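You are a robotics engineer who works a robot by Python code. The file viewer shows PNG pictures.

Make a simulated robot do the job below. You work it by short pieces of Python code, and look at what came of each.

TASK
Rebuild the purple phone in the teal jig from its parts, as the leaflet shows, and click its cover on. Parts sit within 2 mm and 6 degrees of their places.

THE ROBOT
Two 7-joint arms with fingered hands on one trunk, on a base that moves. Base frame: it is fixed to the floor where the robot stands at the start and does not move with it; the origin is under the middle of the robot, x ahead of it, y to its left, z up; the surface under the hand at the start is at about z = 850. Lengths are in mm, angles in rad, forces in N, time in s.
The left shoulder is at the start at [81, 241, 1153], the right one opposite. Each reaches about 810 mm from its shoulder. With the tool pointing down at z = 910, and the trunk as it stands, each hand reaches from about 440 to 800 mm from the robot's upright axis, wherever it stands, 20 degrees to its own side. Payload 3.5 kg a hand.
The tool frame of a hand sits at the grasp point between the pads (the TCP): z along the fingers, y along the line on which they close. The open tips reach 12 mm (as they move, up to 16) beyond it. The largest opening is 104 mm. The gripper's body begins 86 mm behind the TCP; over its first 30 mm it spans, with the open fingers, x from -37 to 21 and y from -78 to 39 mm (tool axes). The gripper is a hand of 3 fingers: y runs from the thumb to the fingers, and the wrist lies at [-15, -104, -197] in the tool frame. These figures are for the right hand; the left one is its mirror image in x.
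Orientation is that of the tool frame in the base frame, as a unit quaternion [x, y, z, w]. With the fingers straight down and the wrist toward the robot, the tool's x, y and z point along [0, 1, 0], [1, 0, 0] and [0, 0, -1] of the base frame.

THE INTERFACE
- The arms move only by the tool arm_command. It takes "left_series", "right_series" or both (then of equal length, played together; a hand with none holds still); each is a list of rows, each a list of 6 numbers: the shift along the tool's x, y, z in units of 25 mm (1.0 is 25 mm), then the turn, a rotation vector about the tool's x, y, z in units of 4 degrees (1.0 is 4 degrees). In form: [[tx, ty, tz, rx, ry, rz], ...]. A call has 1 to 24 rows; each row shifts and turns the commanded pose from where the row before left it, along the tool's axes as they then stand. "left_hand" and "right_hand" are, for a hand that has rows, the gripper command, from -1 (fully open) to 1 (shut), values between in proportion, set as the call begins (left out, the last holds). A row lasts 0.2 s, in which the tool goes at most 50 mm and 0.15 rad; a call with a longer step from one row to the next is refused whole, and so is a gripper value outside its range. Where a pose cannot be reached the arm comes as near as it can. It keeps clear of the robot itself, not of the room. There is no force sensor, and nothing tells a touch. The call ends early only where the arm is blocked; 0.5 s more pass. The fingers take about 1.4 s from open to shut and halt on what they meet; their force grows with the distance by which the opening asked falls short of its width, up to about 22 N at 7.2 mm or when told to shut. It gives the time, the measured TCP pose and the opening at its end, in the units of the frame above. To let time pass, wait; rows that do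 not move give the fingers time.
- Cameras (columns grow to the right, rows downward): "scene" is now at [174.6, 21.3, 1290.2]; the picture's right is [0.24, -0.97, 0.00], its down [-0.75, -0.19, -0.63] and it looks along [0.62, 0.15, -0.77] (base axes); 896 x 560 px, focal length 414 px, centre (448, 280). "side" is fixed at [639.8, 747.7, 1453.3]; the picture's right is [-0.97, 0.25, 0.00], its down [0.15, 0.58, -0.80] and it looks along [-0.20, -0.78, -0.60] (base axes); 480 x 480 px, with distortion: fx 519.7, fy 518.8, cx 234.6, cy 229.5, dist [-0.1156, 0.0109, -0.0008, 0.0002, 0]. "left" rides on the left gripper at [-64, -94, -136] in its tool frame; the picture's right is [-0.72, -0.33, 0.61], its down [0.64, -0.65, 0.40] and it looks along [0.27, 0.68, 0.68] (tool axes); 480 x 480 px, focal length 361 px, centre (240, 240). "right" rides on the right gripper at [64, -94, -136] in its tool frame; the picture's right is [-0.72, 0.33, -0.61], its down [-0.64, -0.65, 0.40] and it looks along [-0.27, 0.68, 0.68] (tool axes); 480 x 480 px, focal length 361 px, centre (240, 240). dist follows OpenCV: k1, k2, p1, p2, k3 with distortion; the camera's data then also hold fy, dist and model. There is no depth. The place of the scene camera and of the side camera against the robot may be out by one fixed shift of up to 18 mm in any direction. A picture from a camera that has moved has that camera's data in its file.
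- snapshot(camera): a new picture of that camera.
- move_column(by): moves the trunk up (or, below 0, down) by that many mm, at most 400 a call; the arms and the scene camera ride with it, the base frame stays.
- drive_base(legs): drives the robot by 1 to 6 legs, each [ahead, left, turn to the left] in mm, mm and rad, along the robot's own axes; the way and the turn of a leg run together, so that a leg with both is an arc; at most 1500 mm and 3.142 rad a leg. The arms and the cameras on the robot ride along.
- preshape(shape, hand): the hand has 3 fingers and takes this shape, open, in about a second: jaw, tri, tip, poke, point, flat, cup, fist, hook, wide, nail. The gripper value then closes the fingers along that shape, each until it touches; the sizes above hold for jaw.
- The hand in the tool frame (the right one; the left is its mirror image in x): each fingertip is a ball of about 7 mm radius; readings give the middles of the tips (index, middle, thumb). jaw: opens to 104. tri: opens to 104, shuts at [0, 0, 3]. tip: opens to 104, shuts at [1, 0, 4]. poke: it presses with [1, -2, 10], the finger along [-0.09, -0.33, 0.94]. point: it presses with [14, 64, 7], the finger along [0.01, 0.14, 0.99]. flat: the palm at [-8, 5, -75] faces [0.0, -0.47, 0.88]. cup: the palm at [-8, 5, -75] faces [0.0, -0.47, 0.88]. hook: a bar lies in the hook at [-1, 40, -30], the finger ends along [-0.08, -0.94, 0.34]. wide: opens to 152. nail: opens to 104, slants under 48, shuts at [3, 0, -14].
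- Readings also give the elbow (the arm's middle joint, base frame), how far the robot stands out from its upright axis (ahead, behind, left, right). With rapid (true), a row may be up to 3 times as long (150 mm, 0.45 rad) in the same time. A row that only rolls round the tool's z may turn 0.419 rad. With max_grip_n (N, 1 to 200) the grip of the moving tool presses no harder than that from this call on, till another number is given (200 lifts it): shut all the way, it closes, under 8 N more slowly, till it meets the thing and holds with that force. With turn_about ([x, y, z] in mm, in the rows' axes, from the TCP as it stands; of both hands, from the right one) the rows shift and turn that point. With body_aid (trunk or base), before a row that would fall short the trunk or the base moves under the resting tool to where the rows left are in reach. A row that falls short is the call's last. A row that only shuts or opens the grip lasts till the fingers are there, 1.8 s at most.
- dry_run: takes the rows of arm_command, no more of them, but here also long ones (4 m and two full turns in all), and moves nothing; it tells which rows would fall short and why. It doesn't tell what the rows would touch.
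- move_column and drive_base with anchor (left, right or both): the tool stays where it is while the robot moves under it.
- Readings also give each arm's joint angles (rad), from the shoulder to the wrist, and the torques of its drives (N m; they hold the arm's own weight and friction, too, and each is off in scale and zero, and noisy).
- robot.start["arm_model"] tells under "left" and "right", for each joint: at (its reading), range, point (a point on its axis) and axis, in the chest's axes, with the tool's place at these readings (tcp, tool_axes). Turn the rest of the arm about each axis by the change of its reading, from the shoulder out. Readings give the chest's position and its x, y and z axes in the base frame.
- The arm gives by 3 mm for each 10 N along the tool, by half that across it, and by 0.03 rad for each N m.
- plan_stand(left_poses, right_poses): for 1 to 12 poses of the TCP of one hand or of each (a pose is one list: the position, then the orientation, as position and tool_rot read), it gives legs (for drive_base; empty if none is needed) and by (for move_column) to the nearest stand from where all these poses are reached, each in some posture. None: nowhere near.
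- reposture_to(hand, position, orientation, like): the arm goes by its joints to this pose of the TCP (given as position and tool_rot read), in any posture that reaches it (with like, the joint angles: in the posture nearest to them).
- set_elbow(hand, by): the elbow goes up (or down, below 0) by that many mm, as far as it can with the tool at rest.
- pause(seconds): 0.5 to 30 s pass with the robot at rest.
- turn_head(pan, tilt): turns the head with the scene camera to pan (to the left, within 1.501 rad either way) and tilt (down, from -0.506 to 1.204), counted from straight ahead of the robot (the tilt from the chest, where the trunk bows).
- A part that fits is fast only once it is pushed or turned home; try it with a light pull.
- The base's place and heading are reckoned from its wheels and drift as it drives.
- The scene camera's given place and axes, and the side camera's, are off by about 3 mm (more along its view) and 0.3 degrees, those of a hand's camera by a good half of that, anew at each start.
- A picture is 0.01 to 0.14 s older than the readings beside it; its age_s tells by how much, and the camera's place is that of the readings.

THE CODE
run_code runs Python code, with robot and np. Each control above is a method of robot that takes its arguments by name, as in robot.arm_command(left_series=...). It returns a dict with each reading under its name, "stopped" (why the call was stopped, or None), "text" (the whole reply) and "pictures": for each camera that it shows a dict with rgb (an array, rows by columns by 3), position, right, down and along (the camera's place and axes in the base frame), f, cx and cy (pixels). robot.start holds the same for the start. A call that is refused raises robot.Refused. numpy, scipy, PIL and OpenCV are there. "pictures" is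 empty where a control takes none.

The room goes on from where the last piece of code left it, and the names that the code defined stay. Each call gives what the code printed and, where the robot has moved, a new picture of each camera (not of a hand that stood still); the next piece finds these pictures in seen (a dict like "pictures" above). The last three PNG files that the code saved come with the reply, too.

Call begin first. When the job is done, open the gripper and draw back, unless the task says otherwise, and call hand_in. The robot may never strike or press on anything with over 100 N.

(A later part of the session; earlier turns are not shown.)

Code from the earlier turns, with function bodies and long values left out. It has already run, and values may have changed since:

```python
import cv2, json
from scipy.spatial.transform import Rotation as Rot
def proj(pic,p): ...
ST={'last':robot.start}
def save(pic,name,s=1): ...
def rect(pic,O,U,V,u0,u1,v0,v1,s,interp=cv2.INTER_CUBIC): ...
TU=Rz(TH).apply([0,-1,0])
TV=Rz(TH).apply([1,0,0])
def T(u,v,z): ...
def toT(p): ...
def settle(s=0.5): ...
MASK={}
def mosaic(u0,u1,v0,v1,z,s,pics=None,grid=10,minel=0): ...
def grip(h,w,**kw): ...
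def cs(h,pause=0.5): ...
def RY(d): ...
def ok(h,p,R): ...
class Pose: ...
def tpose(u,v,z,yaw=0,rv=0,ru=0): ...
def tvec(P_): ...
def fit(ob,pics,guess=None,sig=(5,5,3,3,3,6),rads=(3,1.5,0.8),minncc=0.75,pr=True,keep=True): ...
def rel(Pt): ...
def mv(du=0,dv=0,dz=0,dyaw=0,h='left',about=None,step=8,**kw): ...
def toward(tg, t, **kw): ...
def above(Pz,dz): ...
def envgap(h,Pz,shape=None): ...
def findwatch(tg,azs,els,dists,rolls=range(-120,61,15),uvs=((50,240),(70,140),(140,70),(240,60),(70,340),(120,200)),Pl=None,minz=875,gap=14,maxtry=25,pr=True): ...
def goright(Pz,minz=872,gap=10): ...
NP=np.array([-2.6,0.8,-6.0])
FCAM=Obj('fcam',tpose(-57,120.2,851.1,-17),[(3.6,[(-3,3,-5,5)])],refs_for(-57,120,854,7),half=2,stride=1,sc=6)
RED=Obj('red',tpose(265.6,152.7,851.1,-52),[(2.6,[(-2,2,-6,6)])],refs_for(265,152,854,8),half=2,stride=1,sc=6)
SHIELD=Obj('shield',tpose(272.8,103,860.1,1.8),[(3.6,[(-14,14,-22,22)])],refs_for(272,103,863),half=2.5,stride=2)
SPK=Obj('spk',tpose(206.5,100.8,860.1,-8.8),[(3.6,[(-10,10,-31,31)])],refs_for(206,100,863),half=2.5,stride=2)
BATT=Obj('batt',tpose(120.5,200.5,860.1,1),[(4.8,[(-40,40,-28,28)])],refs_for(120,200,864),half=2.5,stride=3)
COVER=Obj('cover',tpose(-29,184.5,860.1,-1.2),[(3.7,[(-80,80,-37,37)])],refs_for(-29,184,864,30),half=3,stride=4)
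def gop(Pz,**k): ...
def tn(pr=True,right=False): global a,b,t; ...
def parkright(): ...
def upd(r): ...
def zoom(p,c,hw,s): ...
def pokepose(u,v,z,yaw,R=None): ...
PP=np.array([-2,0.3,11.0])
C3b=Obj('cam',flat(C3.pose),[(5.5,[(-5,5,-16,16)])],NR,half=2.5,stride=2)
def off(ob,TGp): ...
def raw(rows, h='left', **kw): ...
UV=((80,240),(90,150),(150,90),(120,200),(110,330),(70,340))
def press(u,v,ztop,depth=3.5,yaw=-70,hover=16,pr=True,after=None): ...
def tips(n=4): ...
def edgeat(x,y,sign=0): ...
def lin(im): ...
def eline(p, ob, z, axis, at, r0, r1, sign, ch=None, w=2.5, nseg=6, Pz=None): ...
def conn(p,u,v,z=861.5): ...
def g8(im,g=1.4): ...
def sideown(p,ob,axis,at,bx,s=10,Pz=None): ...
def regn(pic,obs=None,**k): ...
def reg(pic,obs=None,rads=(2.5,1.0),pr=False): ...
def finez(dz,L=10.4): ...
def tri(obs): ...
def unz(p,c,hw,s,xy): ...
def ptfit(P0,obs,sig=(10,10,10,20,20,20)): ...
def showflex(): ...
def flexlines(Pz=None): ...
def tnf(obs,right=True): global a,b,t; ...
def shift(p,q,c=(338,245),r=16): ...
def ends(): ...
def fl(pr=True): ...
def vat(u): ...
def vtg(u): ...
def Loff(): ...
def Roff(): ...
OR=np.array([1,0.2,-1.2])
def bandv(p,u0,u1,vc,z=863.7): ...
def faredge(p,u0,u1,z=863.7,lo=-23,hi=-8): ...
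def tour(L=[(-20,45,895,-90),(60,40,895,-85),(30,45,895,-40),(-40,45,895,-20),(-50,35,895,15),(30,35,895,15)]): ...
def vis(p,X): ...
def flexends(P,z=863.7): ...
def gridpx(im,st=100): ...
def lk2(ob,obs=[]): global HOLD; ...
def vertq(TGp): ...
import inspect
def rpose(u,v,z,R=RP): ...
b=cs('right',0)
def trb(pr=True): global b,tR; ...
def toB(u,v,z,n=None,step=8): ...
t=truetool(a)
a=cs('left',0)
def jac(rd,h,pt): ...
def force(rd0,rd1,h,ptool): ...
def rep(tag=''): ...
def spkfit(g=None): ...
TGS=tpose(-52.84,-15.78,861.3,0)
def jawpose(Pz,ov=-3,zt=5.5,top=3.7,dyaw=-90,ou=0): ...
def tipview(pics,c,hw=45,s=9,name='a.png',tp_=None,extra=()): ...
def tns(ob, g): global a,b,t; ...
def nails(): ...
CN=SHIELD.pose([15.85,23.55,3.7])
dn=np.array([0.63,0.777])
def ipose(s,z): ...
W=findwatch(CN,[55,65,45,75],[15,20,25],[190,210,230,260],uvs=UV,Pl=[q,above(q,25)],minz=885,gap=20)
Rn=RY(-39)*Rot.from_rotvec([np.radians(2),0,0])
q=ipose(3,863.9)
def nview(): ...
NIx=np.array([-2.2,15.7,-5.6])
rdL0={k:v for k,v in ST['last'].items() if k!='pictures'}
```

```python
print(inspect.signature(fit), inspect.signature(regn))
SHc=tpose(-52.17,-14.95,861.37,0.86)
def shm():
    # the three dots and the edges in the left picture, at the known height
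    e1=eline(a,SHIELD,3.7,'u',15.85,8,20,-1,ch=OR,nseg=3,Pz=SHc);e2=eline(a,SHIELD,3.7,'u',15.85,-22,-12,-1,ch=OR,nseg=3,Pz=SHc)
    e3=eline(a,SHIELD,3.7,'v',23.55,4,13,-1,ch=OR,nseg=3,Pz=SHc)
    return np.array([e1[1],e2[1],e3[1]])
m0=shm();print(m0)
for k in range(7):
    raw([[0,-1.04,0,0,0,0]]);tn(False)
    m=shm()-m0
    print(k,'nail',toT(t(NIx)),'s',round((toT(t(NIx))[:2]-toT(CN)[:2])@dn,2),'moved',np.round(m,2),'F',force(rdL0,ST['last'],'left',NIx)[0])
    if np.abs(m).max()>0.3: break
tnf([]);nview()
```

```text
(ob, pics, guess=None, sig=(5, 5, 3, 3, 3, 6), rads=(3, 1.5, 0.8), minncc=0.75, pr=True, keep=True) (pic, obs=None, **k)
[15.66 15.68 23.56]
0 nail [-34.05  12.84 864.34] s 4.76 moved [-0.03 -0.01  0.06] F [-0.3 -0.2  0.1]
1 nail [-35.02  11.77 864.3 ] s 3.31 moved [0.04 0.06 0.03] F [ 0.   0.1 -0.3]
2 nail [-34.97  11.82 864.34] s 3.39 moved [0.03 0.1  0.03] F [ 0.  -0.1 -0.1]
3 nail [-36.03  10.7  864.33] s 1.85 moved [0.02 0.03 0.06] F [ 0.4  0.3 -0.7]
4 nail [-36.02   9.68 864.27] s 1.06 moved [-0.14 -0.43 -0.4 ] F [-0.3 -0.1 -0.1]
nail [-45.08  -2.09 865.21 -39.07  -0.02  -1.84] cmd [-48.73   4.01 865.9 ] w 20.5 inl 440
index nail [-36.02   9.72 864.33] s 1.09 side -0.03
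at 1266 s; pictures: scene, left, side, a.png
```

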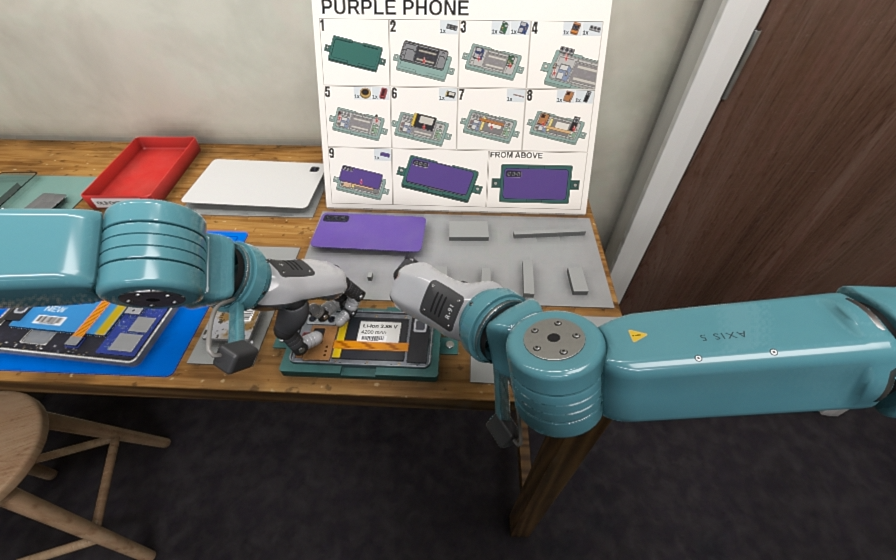

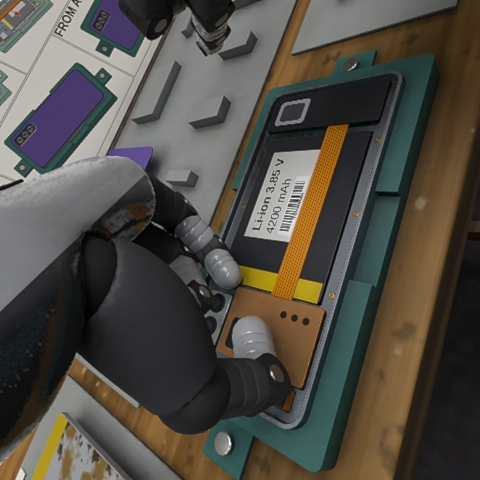

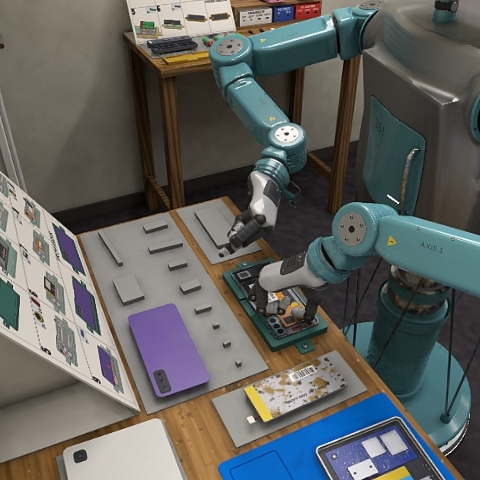

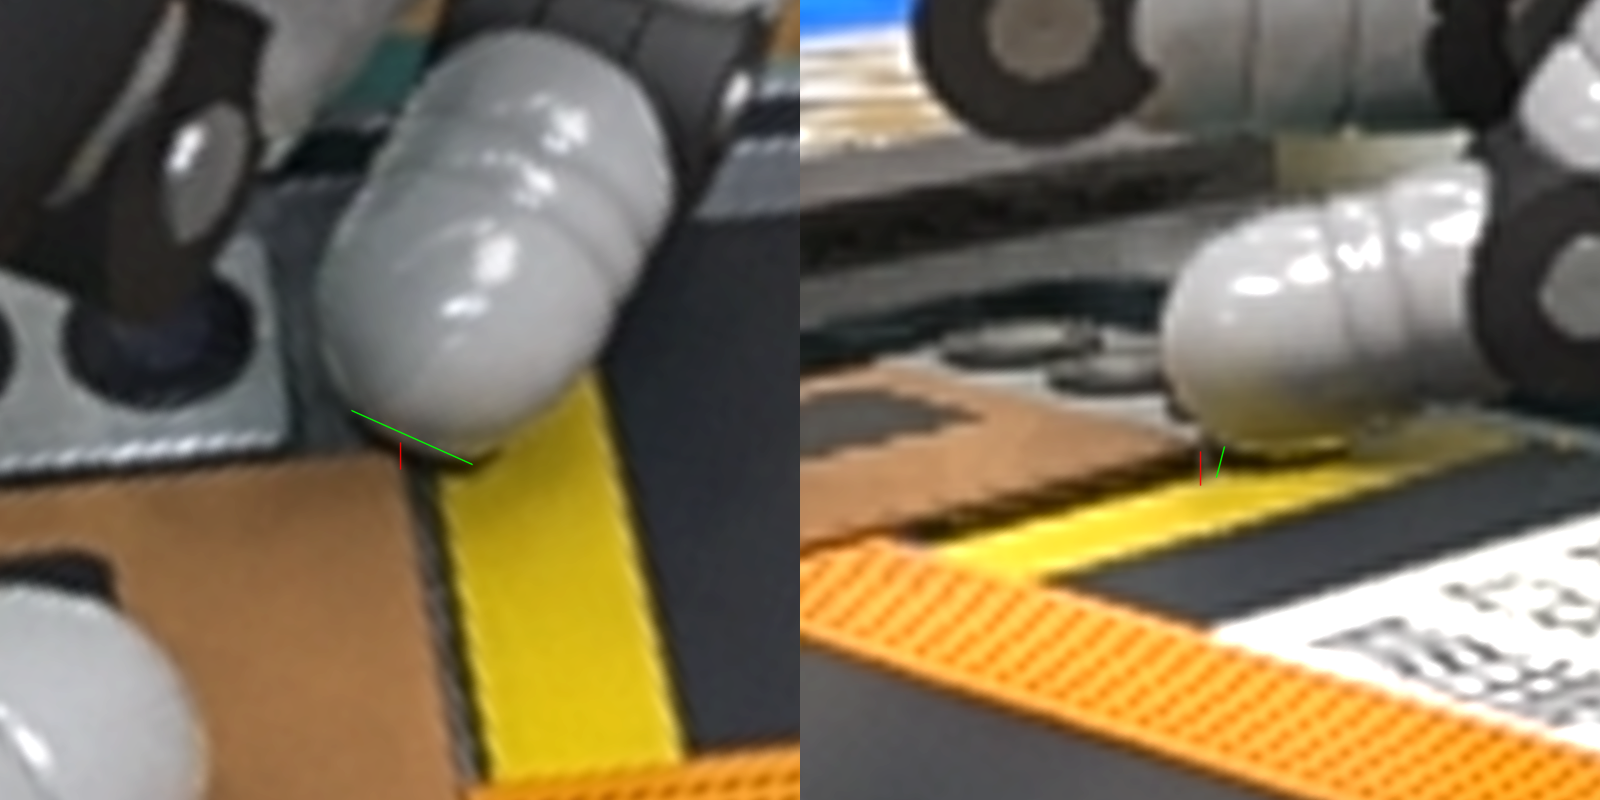

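```python
mv(du=-0.9,n=1);tn(False);m=shm()-m0
print('nail',toT(t(NIx)),'moved',np.round(m,2),'F',force(rdL0,ST['last'],'left',NIx)[0])
raw([[0,2.08,0,0,0,0],[0,1.04,-3,0,0,0],[0,0,-8,0,0,0]]);tn(False);print(np.round(shm()-m0,2))
mv(dz=25,step=15)
print(parkright())
r=upd(robot.preshape(shape='poke',hand='left'));settle(0.5);print(ST['last']['left_fingertips'])
P9=tour([(-20,45,895,-90),(-10,45,895,-50),(-40,45,895,-20),(-60,35,895,15)])
f=fit(SHIELD,P9,guess=TGS);print(off(SHIELD,TGS))
```

```text
nail [-37.58   9.74 864.29] moved [-0.69 -0.7  -0.94] F [ 0.1 -0.1 -0.4]
[-0.7  -0.7  -0.99]
True
[[-2.3, 1.4, 3.0], [8.8, -3.9, -47.6], [-6.5, -3.0, -39.7]]
shield u -52.99 v -15.91 z 861.39 yaw 1.02 rotV 0.24 rotU -0.35 | n [138, 114, 151, 160] inl 562 med 0.04 sd [0.03 0.03 0.08 0.28 0.4  0.09]
(np.float64(-0.15497022260927906), np.float64(-0.12898428654051486), np.float64(1.024104053208731))
at 1287 s; pictures: scene, right, left, side
```

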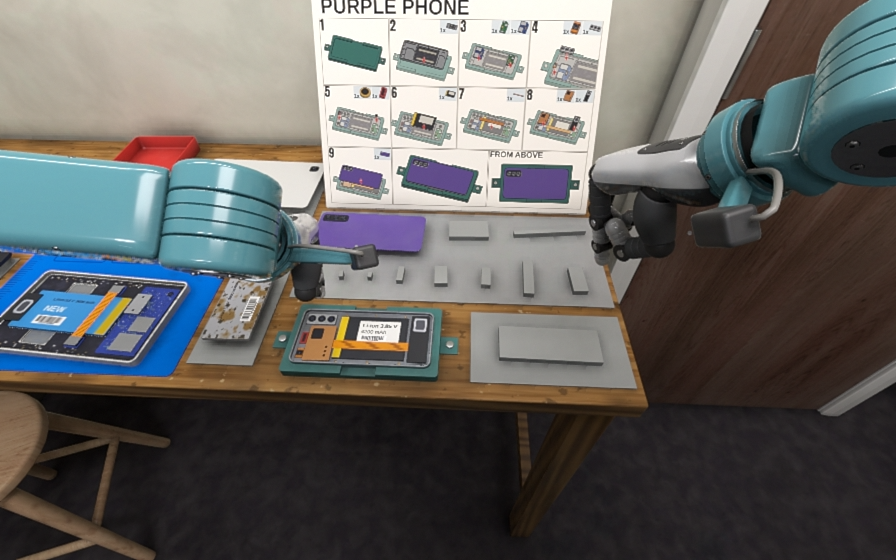

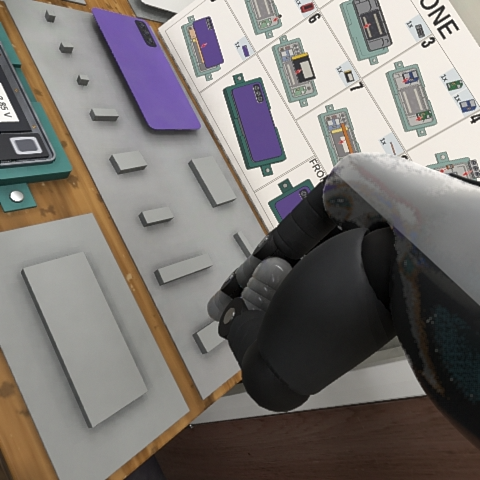

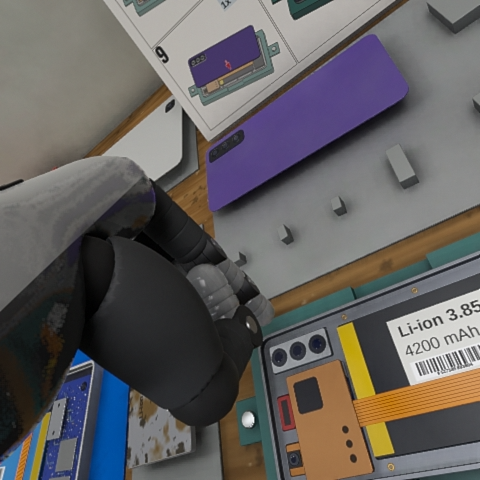

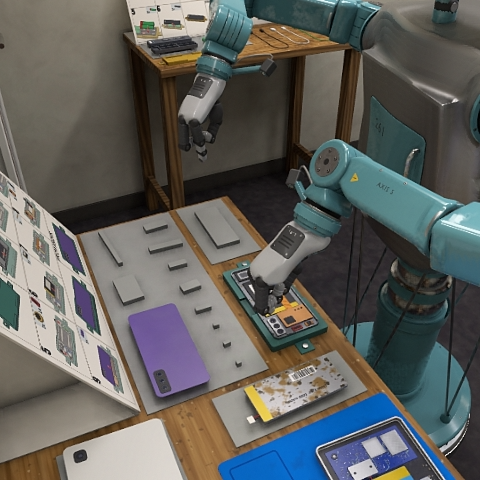

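```python
press(-53,-2,865.1,depth=4,yaw=-50)
press(-53,-31,865.1,depth=4,yaw=-50)
mv(dz=15,step=15)
P10=tour([(-20,45,895,-90),(60,40,895,-85),(10,40,895,-85),(-10,45,895,-50),(-40,45,895,-20),(-60,35,895,15),(-85,25,895,15),(30,35,895,15)])
for ob_ in (SHIELD,SPK,BATT,C3b,FCAM,RED):
    old=tvec(ob_.pose).copy();P0=ob_.pose
    f=fit(ob_,P10,guess=P0);print('    was',old)
for p in P10:
    if vis(p,T(-20,-17,863.7)): print('band',bandv(p,-24,-19,-17,863.7),end=' ')
    if vis(p,T(45,-17,863.7)): print('bandR',bandv(p,44,49,-17,863.7),end=' ')
    print()
save(mosaic(-90,90,-50,40,863,9,pics=P10,grid=1000),'a.png')
```

```text
pressed at [-51.79  -0.1  865.73] top 865.1 cmd z 862.0 dtq [-4.1 -0.  -4. ]
pressed at [-52.06 -30.37 865.48] top 865.1 cmd z 863.4 dtq [-2.7  0.7 -3. ]
shield u -53.00 v -15.59 z 861.48 yaw 1.14 rotV 0.30 rotU -0.30 | n [140, 0, 86, 115, 152, 161, 175, 83] inl 907 med 0.04 sd [0.03 0.02 0.05 0.22 0.24 0.08]
    was [-52.99 -15.91 861.39   1.02   0.24  -0.35]
spk u 64.43 v -5.29 z 861.35 yaw -0.50 rotV 0.05 rotU 0.01 | n [139, 135, 141, 135, 97, 0, 0, 167] inl 800 med 0.05 sd [0.04 0.02 0.06 0.15 0.24 0.09]
    was [ 64.45  -5.16 861.35  -0.48   0.07   0.01]
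batt u 6.43 v -5.55 z 858.34 yaw -0.12 rotV 0.01 rotU -0.90 | n [267, 201, 259, 270, 246, 177, 100, 203] inl 1492 med 0.07 sd [0.02 0.02 0.05 0.18 0.08 0.06]
    was [  6.72  -5.1  858.3   -0.35  -0.04  -0.8 ]
cam u -59.59 v 19.27 z 858.51 yaw 89.76 rotV -1.44 rotU 0.18 | n [47, 0, 25, 38, 48, 48, 48, 0] inl 254 med 0.04 sd [0.1  0.06 0.12 0.52 1.03 0.27]
    was [-59.7   19.91 858.41  90.14  -2.11   0.84]
fcam u -72.92 v -29.72 z 859.79 yaw -1.59 rotV 1.58 rotU 3.71 | n [0, 0, 0, 0, 0, 35, 34, 0] inl 62 med 0.14 sd [0.69 0.19 1.29 2.88 2.93 2.63]
    was [-74.48 -29.58 858.44  -1.99   1.5    3.81]
red u -74.70 v -8.48 z 858.17 yaw -0.57 rotV 0.94 rotU 0.59 | n [59, 0, 0, 0, 57, 64, 63, 63] inl 305 med 0.08 sd [0.12 0.11 0.08 1.22 1.67 0.8 ]
    was [-74.06  -8.13 858.22  -1.12   0.18   0.16]
band (-17.16, 11.29) bandR (-17.6, 11.26) 
bandR (-17.56, 11.26) 
band (-17.13, 11.26) bandR (-17.53, 11.36) 
band (-17.21, 11.28) bandR (-17.61, 11.38) 
band (-17.17, 11.28) 
band (-17.19, 11.23) 
band (-17.14, 11.27) 
band (-17.21, 11.31) bandR (-17.58, 11.28)
at 1313 s; pictures: scene, left, side, a.png
```

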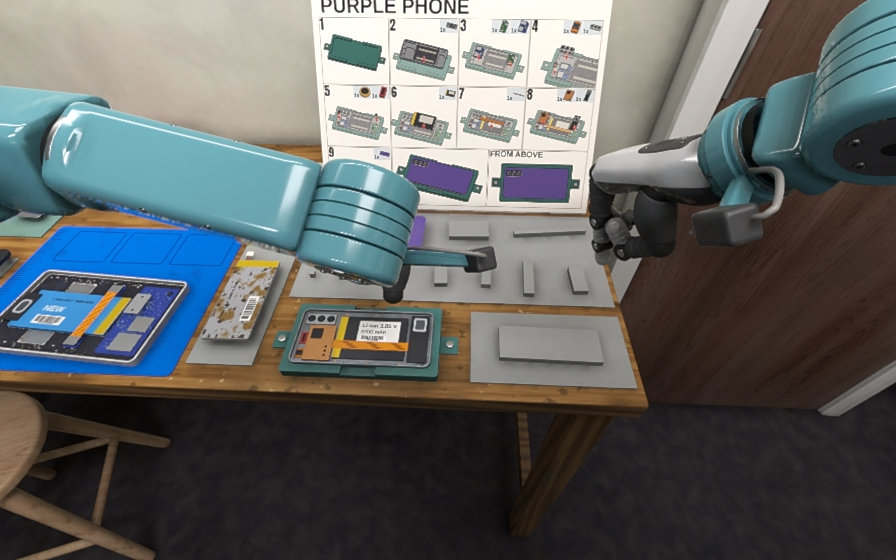

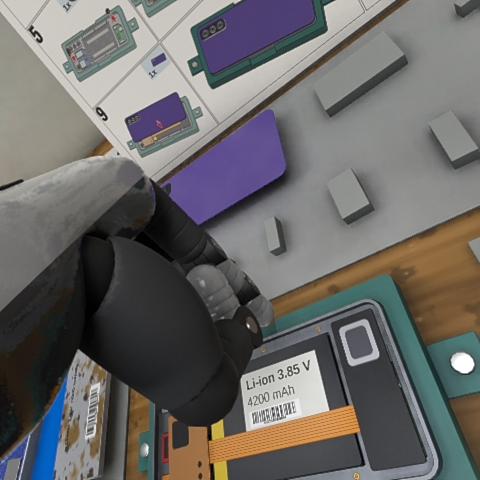

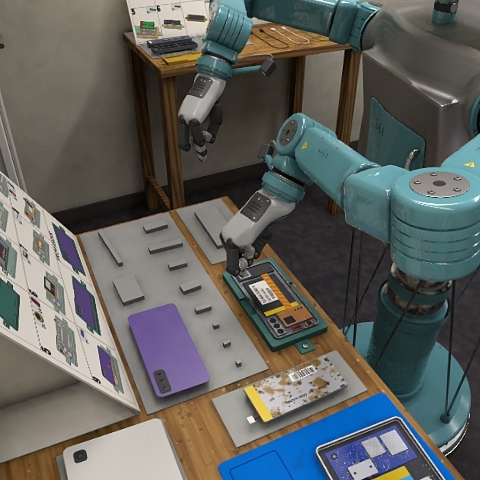

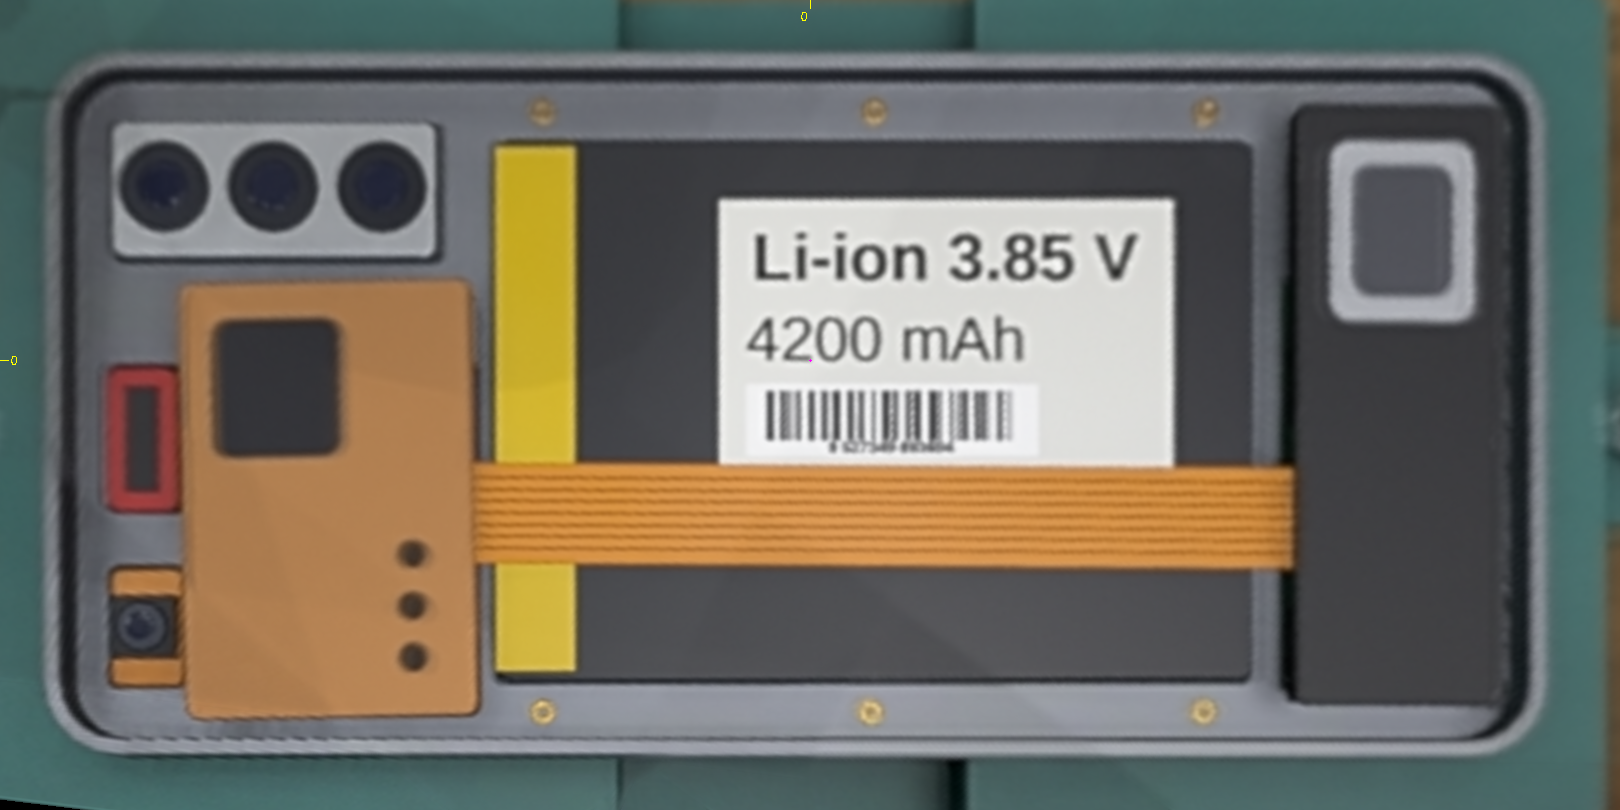

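```python
Pold=tpose(-74.48,-29.58,858.44,-1.99)
print(FCAM.size)
more=tour([(-45,10,897,-100),(-30,15,897,-60),(-90,30,897,25)])
ims=[]
for p in [P10[0],P10[4],P10[5],P10[6]]+more:
    im=np.ascontiguousarray((np.asarray(rect(p,T(0,0,862),TU,TV,-84,-64,-42,3,12))*1.3).clip(0,255).astype(np.uint8))
    for x in (-74.48,): cv2.line(im,(int((x+84)*12),0),(int((x+84)*12),540),(0,255,0),1)
    for y in (-29.58,-8.2): cv2.line(im,(0,int((3-y)*12)),(240,int((3-y)*12)),(0,255,0),1)
    ims.append(im);print(np.round(toT(p['position'])))
save(np.hstack(ims),'a.png')
f=fit(FCAM,P10+more,guess=Pold);f=fit(RED,P10+more,guess=RED.pose);f=fit(C3b,P10+more,guess=C3b.pose)
```

```text
(7.8, 12.8, 3.6)
[-109.  -24. 1037.]
[  -9.  -68. 1039.]
[  29.  -43. 1038.]
[   4.  -53. 1038.]
[-144.  -42. 1039.]
[ -73.  -91. 1041.]
[  10.  -32. 1040.]
fcam u -74.25 v -29.71 z 858.62 yaw -0.76 rotV 0.85 rotU 1.39 | n [0, 0, 0, 0, 0, 37, 35, 0, 32, 45, 37] inl 153 med 0.10 sd [0.22 0.16 0.24 2.29 2.81 1.52]
red u -74.73 v -8.49 z 858.25 yaw -0.54 rotV 1.80 rotU 0.60 | n [59, 0, 0, 0, 57, 64, 63, 63, 59, 63, 63] inl 483 med 0.09 sd [0.11 0.09 0.05 0.93 1.63 0.52]
cam u -59.57 v 19.26 z 858.59 yaw 89.69 rotV -1.58 rotU 0.05 | n [47, 0, 25, 38, 48, 48, 48, 0, 47, 48, 48] inl 397 med 0.05 sd [0.09 0.04 0.08 0.41 0.86 0.22]
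at 1323 s; pictures: scene, left, side, a.png
```

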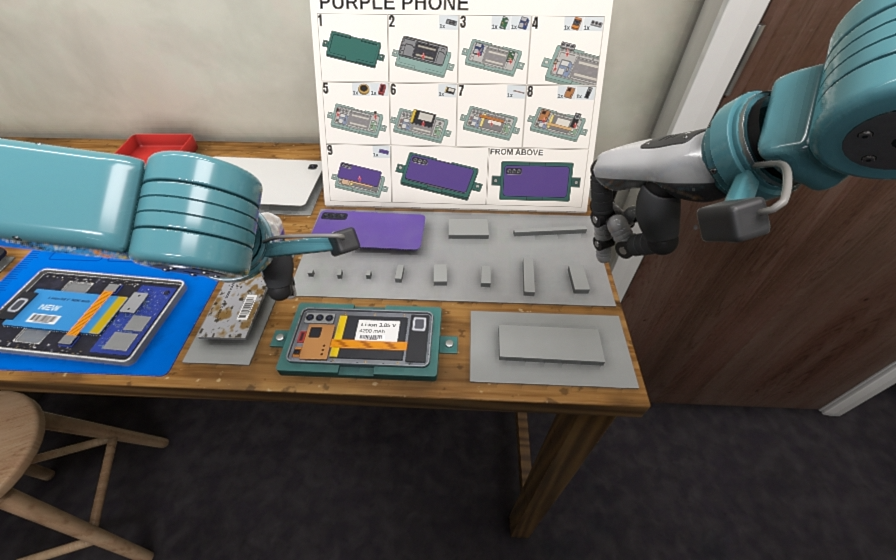

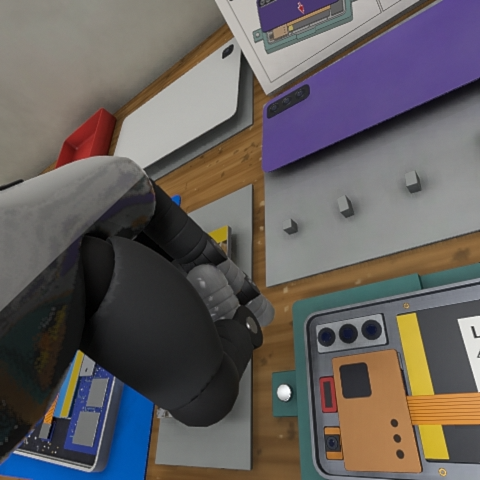

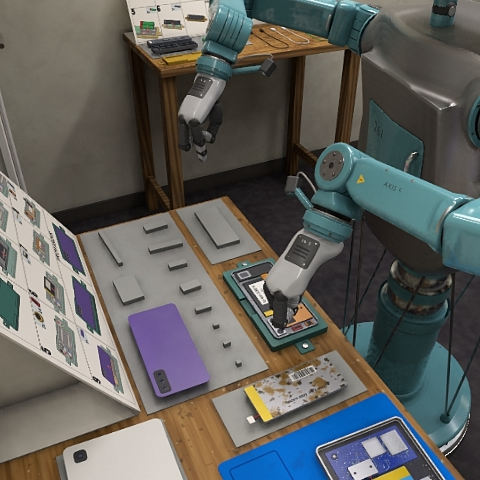

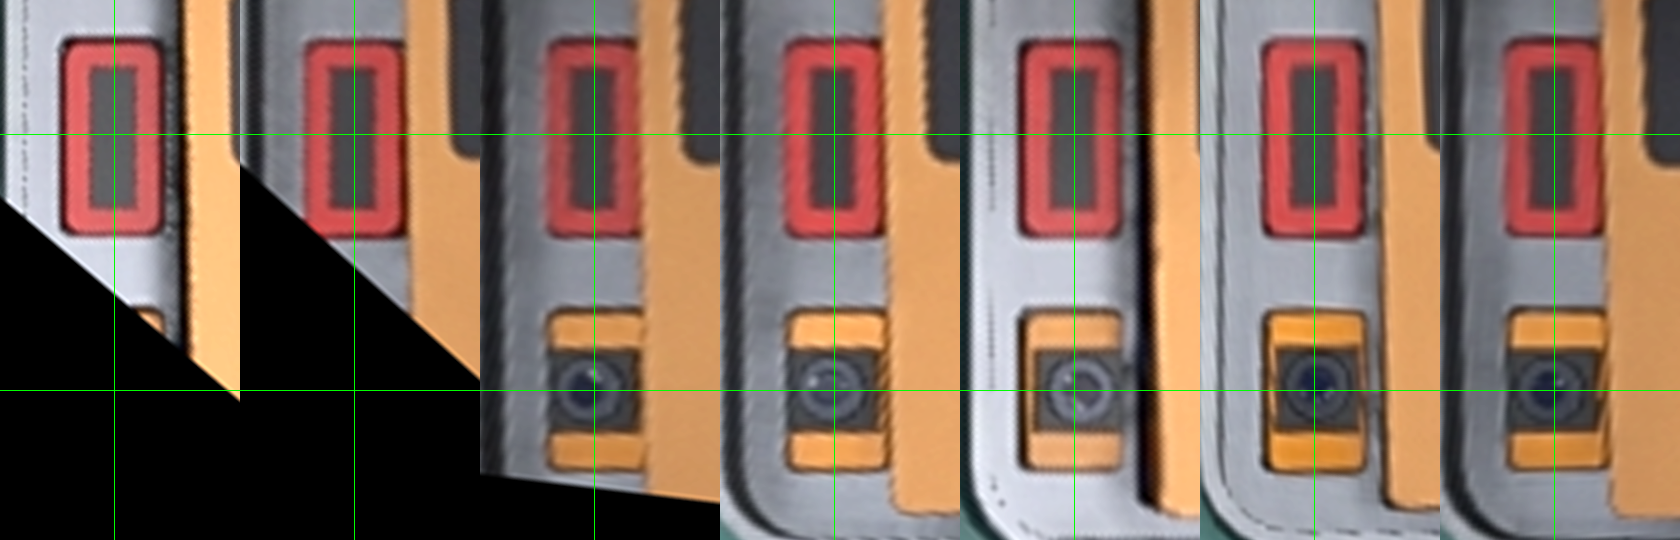

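```python
print(tvec(COVER.pose),COVER.size,len(COVER.refs))
C0=COVER.pose
def safe_tour(L):
    o=[]
    for (u,v,z,yaw) in L:
        q=pokepose(u,v,z,yaw)
        g=envgap('left',q)
        if ok('left',q.p,q.R)!='ok' or g[0]<20: print('skip',u,v,g);continue
        gop(q);tn(False);o.append(a);print(np.round(toT(a['position'])),a['inl'],np.round(g))
    return o
mv(dz=15,step=15)
PC=safe_tour([(-150,150,905,15),(-110,190,905,5),(-60,200,905,0),(-10,200,905,10),(-20,230,925,-45),(-90,230,925,-45),(-120,225,925,-20)])
ims=[cv2.resize(np.asarray(p['rgb']),(480,480)) for p in PC]
while len(ims)%4: ims.append(ims[0]*0)
save(np.vstack([np.hstack(ims[i:i+4]) for i in range(0,len(ims),4)]),'b.png')
f=fit(COVER,PC,guess=C0)
```

```text
[-27.83 184.43 860.1   -1.87   0.     0.  ] (np.float64(165.30899596523608), np.float64(77.53965730789369), 3.7) 8
[ -63.   72. 1048.] 372 [ 99. 904.]
[ -37.   99. 1048.] 247 [ 63. 904.]
[   6.  104. 1050.] 262 [ 55. 904.]
[  70.  118. 1048.] 310 [ 55. 904.]
[ -40.  116. 1069.] 224 [ 42. 924.]
[-110.  115. 1069.] 248 [ 42. 924.]
[ -92.  111. 1068.] 358 [ 43. 924.]
cover u -27.47 v 184.13 z 860.31 yaw -1.68 rotV 0.30 rotU -0.86 | n [92, 98, 77, 59, 50, 76, 72] inl 397 med 0.15 sd [0.06 0.05 0.11 0.14 0.1  0.06]
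at 1335 s; pictures: scene, left, side, b.png
```

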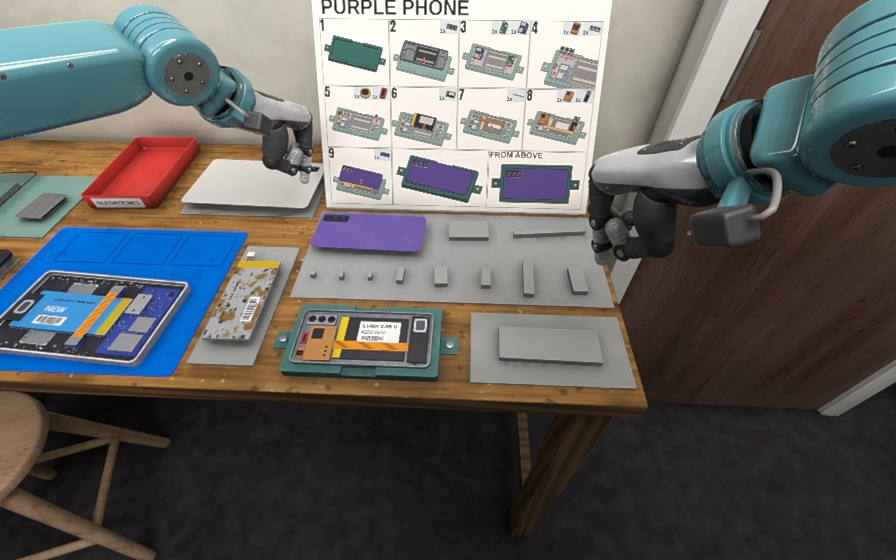

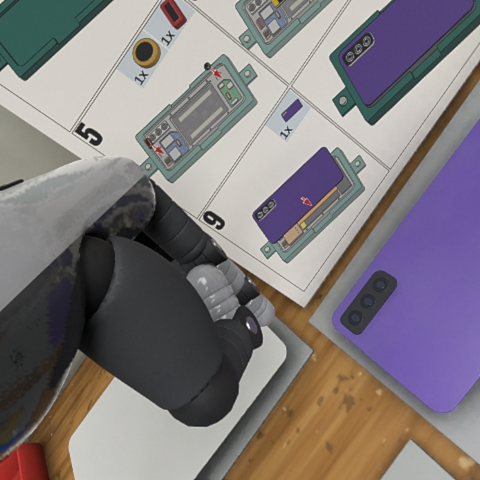

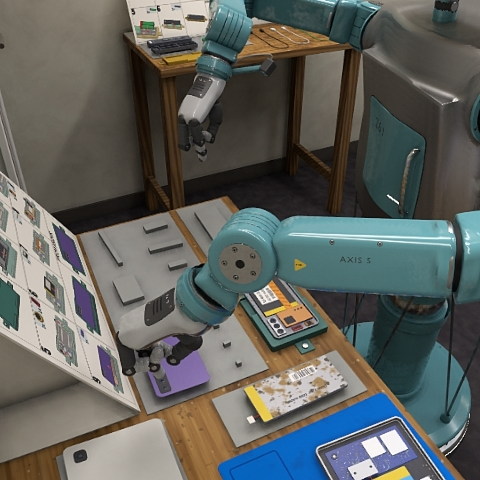

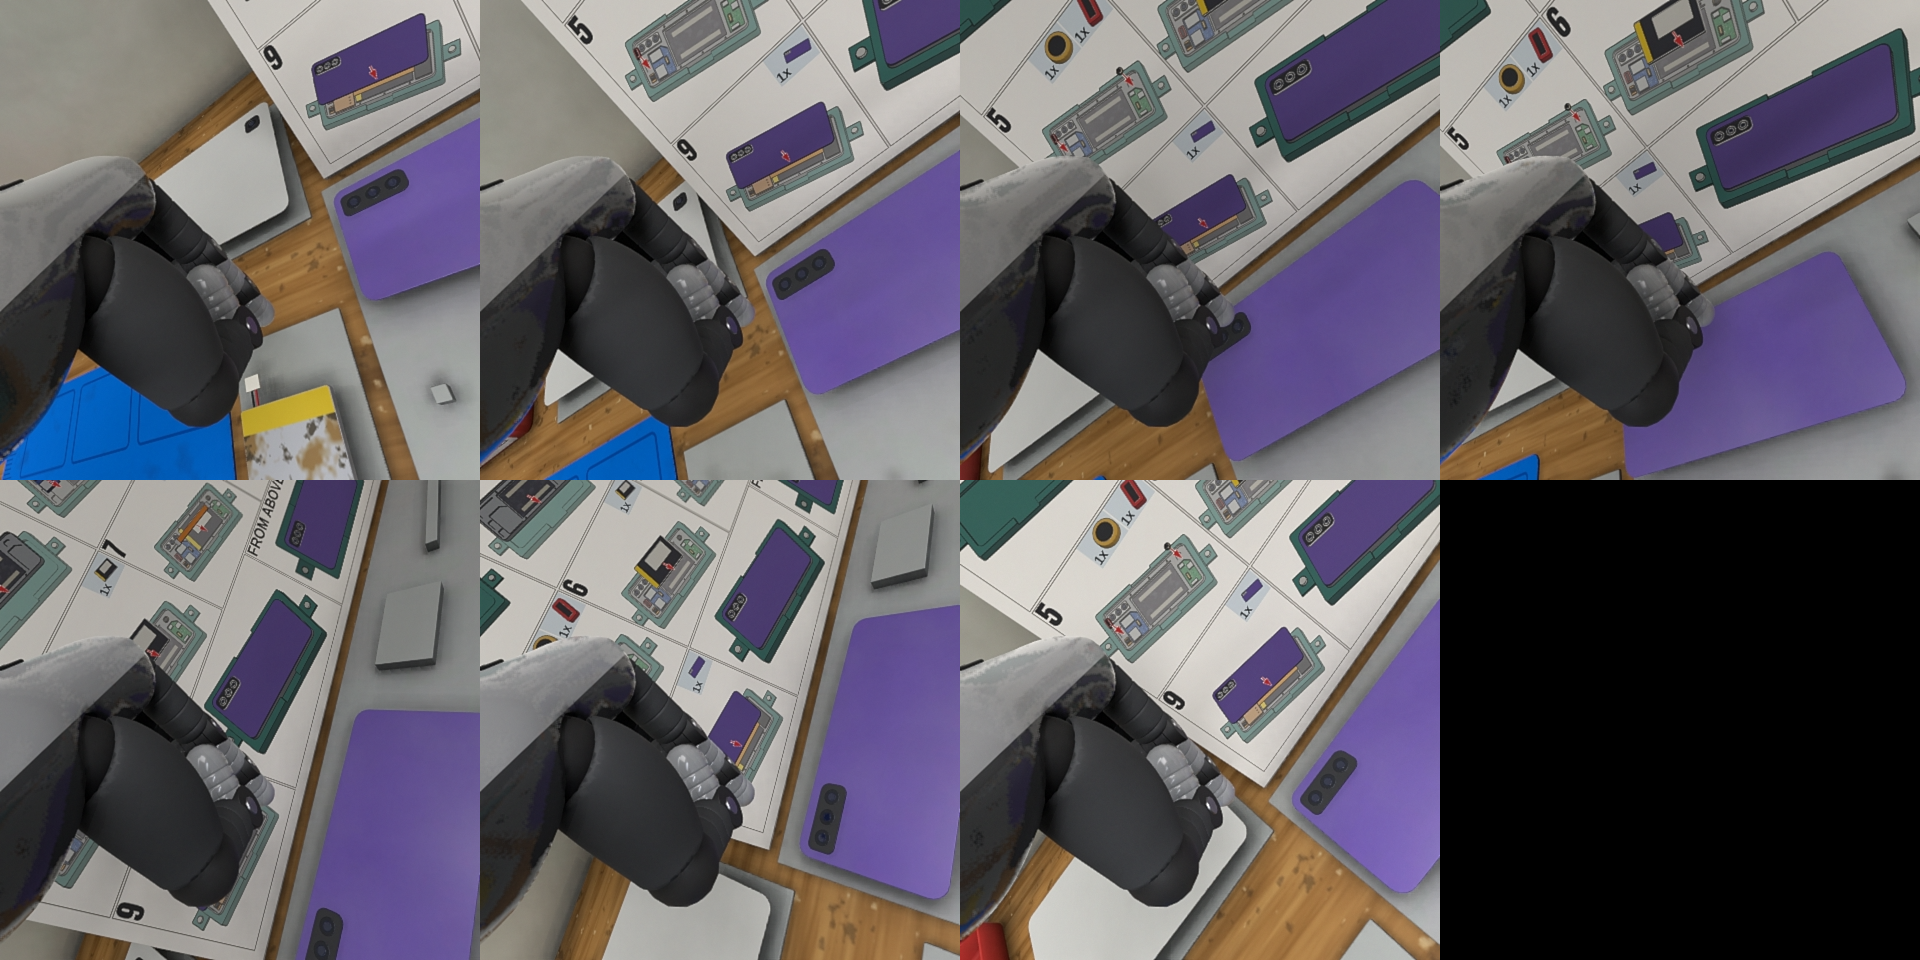

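```python
gop(pokepose(-140,110,940,-10))
PS=[]
for tg,azs,els in ((T(20,146,862),[30,40,50],[6,9,12]),(T(55,184,862),[80,70,90],[6,9,12])):
    W=findwatch(tg,azs,els,[190,210,230,260],uvs=UV,Pl=None,minz=882,gap=25)
    if W is not None and goright(W):
        b=reg(cs('right'));PS.append(b);print(np.round(toT(b['position'])),b['inl'])
ims=[]
for p,c in zip(PS,(T(20,146,862),T(55,184,862))):
    im,M=zoom(p,c,110,8);ims.append(im[600:1150])
save(np.vstack(ims),'a.png')
```

```text
view (30, 12, -120, 230, (80, 240)) [ 45.17  98.36 946.11] gap 117
[137. -52. 905.] 218
view (80, 12, -120, 230, (150, 90)) [135.2  239.02 951.93] gap 234
[283. 143. 907.] 238
at 1342 s; pictures: scene, right, left, side, a.png
```

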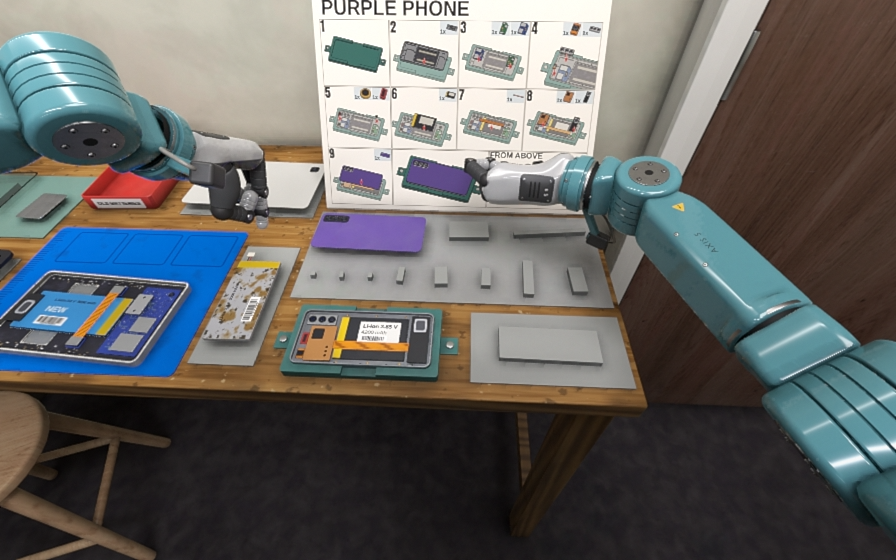

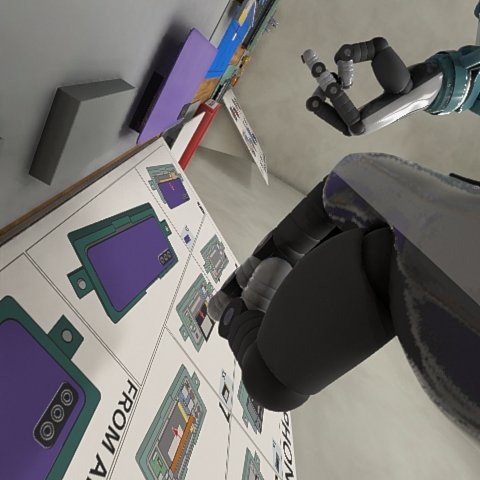

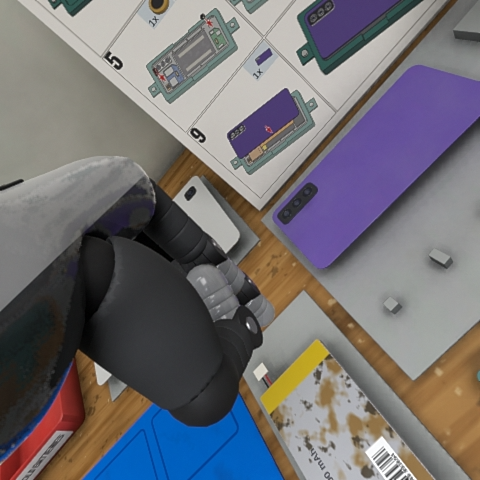

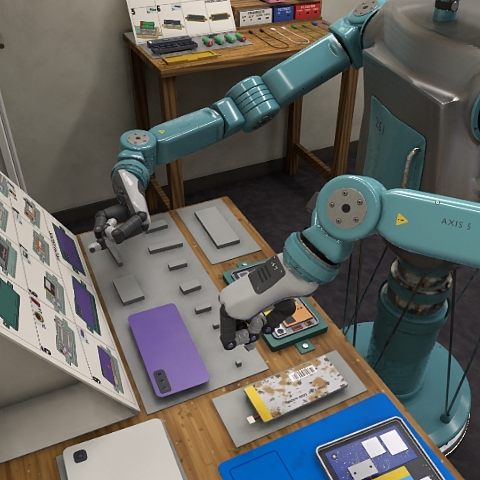

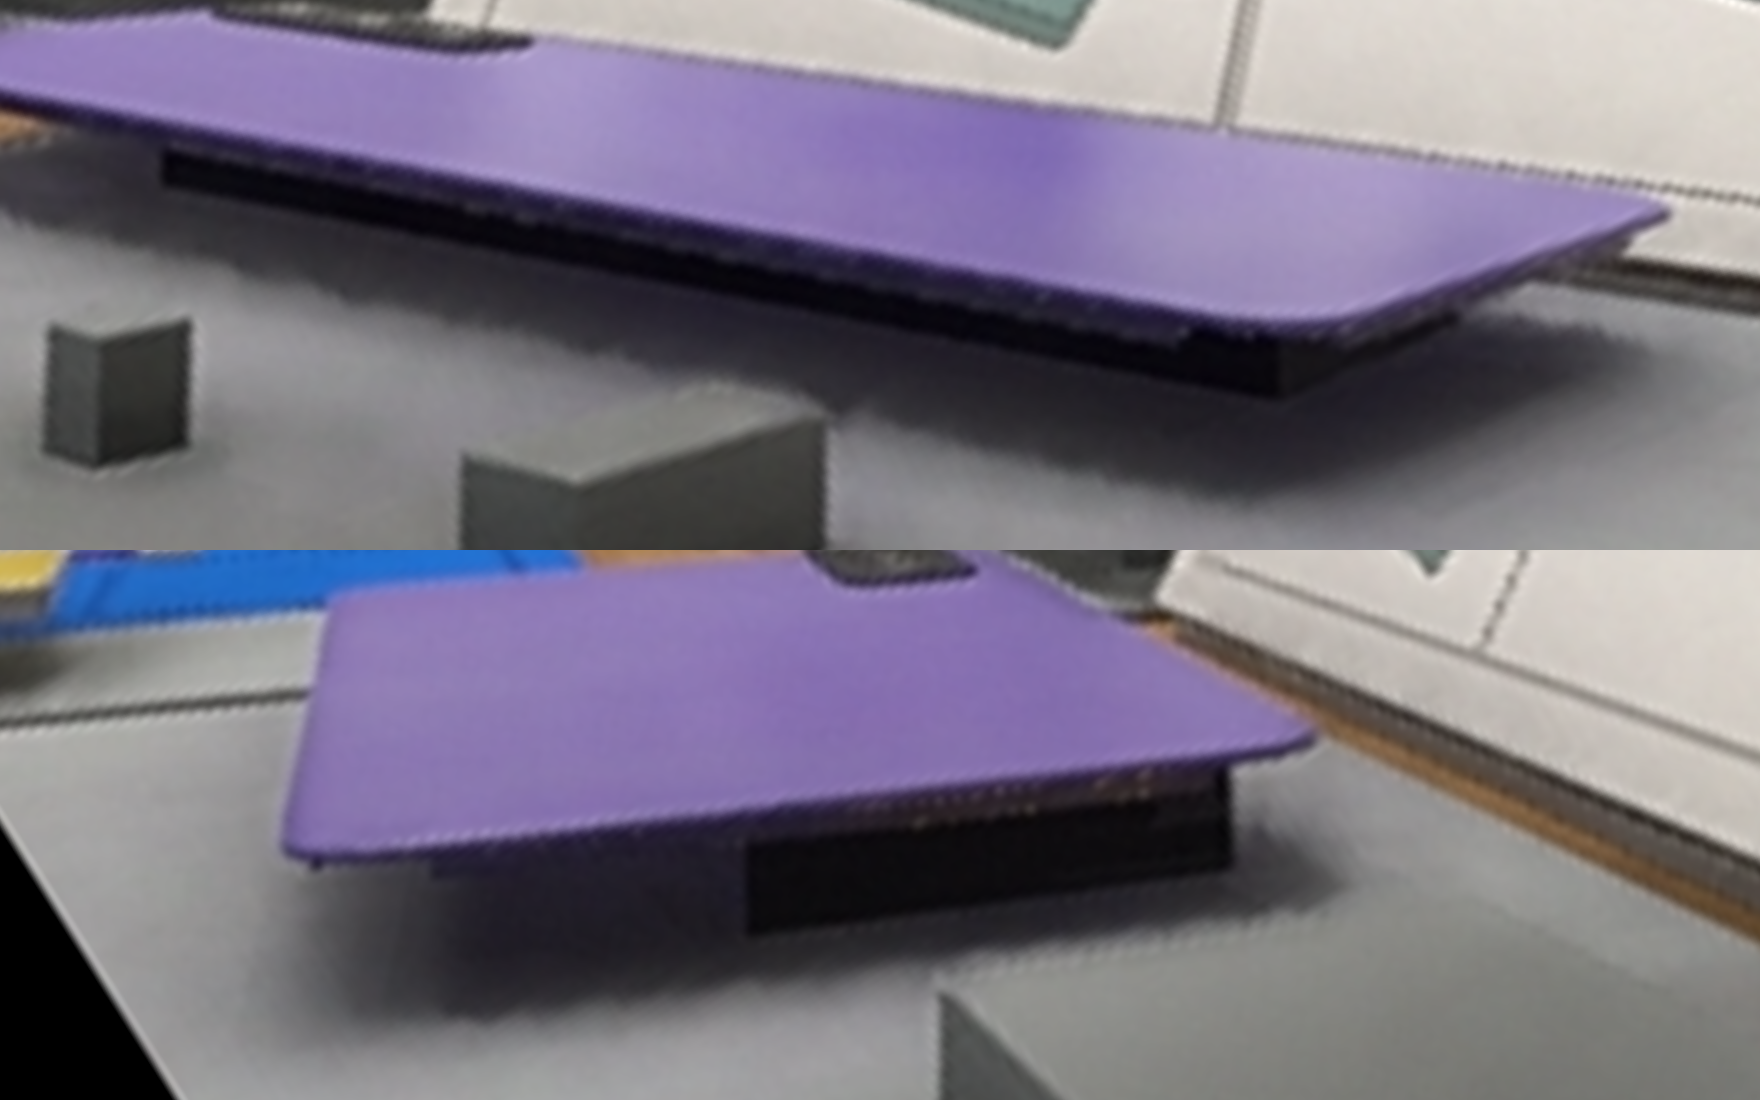

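```python
from scipy.optimize import least_squares
from scipy.ndimage import map_coordinates
PU=np.array([0.3,-1.0,0.7])
def purple(p):
    im=np.asarray(p['rgb']).astype(float);return (im@PU)/(im.mean(2)+25)
def rr_pts(L,W,r,n=(16,8)):
    P=[];N=[]
    for s in(-1,1):
        for x in np.linspace(-L/2+r+3,L/2-r-3,n[0]): P.append([x,s*W/2]);N.append([0,s])
        for y in np.linspace(-W/2+r+2,W/2-r-2,n[1]): P.append([s*L/2,y]);N.append([s,0])
    return np.array(P),np.array(N,float)
def cover_edges(p,Pz,dims,rad=3.0):
    # measured silhouette points of the cover in picture p: own normal, top or bottom edge, pixel
    L,W,zt,zb=dims;P,N=rr_pts(L,W,9);im=purple(p);cam=Pz.inv()(np.array(p['position']));mk=p.get('mask',MASK[p['cam']]);out=[]
    s=np.arange(-rad,rad+.01,0.1)
    for x,n in zip(P,N):
        near=(cam[:2]-x)@n>0;z=zb if near else zt;tg=np.array([-n[1],n[0]]);pr=0;okk=True
        for k in(-1.5,-0.75,0,0.75,1.5):
            X=Pz(np.c_[x+k*tg+s[:,None]*n,np.full(len(s),z)])
            if ((X-p['position'])@p['along']).min()<30: okk=False;break
            q=proj(p,X)
            if q.min()<3 or q.max()>476 or not mk[np.round(q[:,1]).astype(int),np.round(q[:,0]).astype(int)].all(): okk=False;break
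            pr=pr+map_coordinates(im,[q[:,1],q[:,0]],order=1)/5
        if not okk: continue
        hi,lo=pr[:8].mean(),pr[-8:].mean()
        if hi<0.17 or lo>0.10 or hi-lo<0.13: continue
        g=pr-(hi+lo)/2;i=np.where((g[:-1]>0)&(g[1:]<=0))[0]
        if len(i)!=1: continue
        i=i[0];d=s[i]+0.1*g[i]/(g[i]-g[i+1]);X=Pz(np.r_[x+d*n,z])
        dist=np.linalg.norm(X-p['position']);ray=(X-p['position'])/dist;el=abs(ray@np.cross(Pz.R.apply([0,0,1]),np.cross(ray,Pz.R.apply(np.r_[tg,0])) ))
        out.append((np.array(p['position']),ray,n,near,dist))
    return out
def cover_res(E,Pz,dims):
    L,W,zt,zb=dims;I=Pz.inv();o=I(np.array([e[0] for e in E]));d=I.R.apply(np.array([e[1] for e in E]));n=np.array([e[2] for e in E]);near=np.array([e[3] for e in E]);dist=np.array([e[4] for e in E])
    h=np.where(n[:,0]!=0,L/2,W/2);z=np.where(near,zb,zt)
    on=(o[:,:2]*n).sum(1)-h;oz=o[:,2]-z;dn_=(d[:,:2]*n).sum(1);dz=d[:,2]
    return (on*(-dz)+oz*dn_)/np.hypot(dn_,dz)*(200/dist)
def cover_fit(pics,Pz,dims,free=False,level=False,pr=True,rads=(3,2,1.5)):
    dims=np.array(dims,float)
    for rad in rads:
        Es=[cover_edges(p,Pz,dims,rad) for p in pics];E=sum(Es,[])
        def f(x):
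            D=Pose(x[:3],Rot.from_rotvec(np.radians(x[3:6])));dm=dims+(np.r_[x[6],x[7],0,x[8]] if free else 0)
            return np.r_[cover_res(E,Pz*D,dm),x[:3]*0.02,x[3:5]*(5 if level else 0.05),x[5]*0.02,x[6:]*0.05]
        r=least_squares(f,np.zeros(9 if free else 6),loss='soft_l1',f_scale=0.15);x=r.x
        Pz=Pz*Pose(x[:3],Rot.from_rotvec(np.radians(x[3:6])))
        if free:dims=dims+np.r_[x[6],x[7],0,x[8]]
    sd=0.12*np.sqrt(np.diag(np.linalg.inv(r.jac.T@r.jac)))
    if pr:print('cover',np.round(tvec(Pz),2),'dims',np.round(dims,2),'n',[len(e) for e in Es],'med %.2f'%np.median(np.abs(r.fun[:len(E)])),'sd',np.round(sd,2))
    return Pz,dims
C1,DM=cover_fit(PC+PS+[a],C0,(165,77.4,3.7,2.5),free=True)
C1l,DMl=cover_fit(PC+PS+[a],C0,(165,77.4,3.7,2.5),free=True,level=True)
```

```text
cover [-27.52 184.   860.68  -1.78  -0.01  -0.05] dims [164.81  77.33   3.7    2.39] n [21, 25, 29, 33, 22, 32, 24, 1, 25, 24] med 0.02 sd [0.02 0.03 0.06 0.12 0.04 0.02 0.05 0.06 0.18]
cover [-27.51 183.99 860.68  -1.78  -0.    -0.01] dims [164.81  77.31   3.7    2.42] n [21, 25, 29, 33, 22, 32, 24, 1, 26, 24] med 0.02 sd [0.02 0.02 0.06 0.02 0.02 0.02 0.05 0.05 0.15]
at 1342 s; pictures: none, as the robot has not moved
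```

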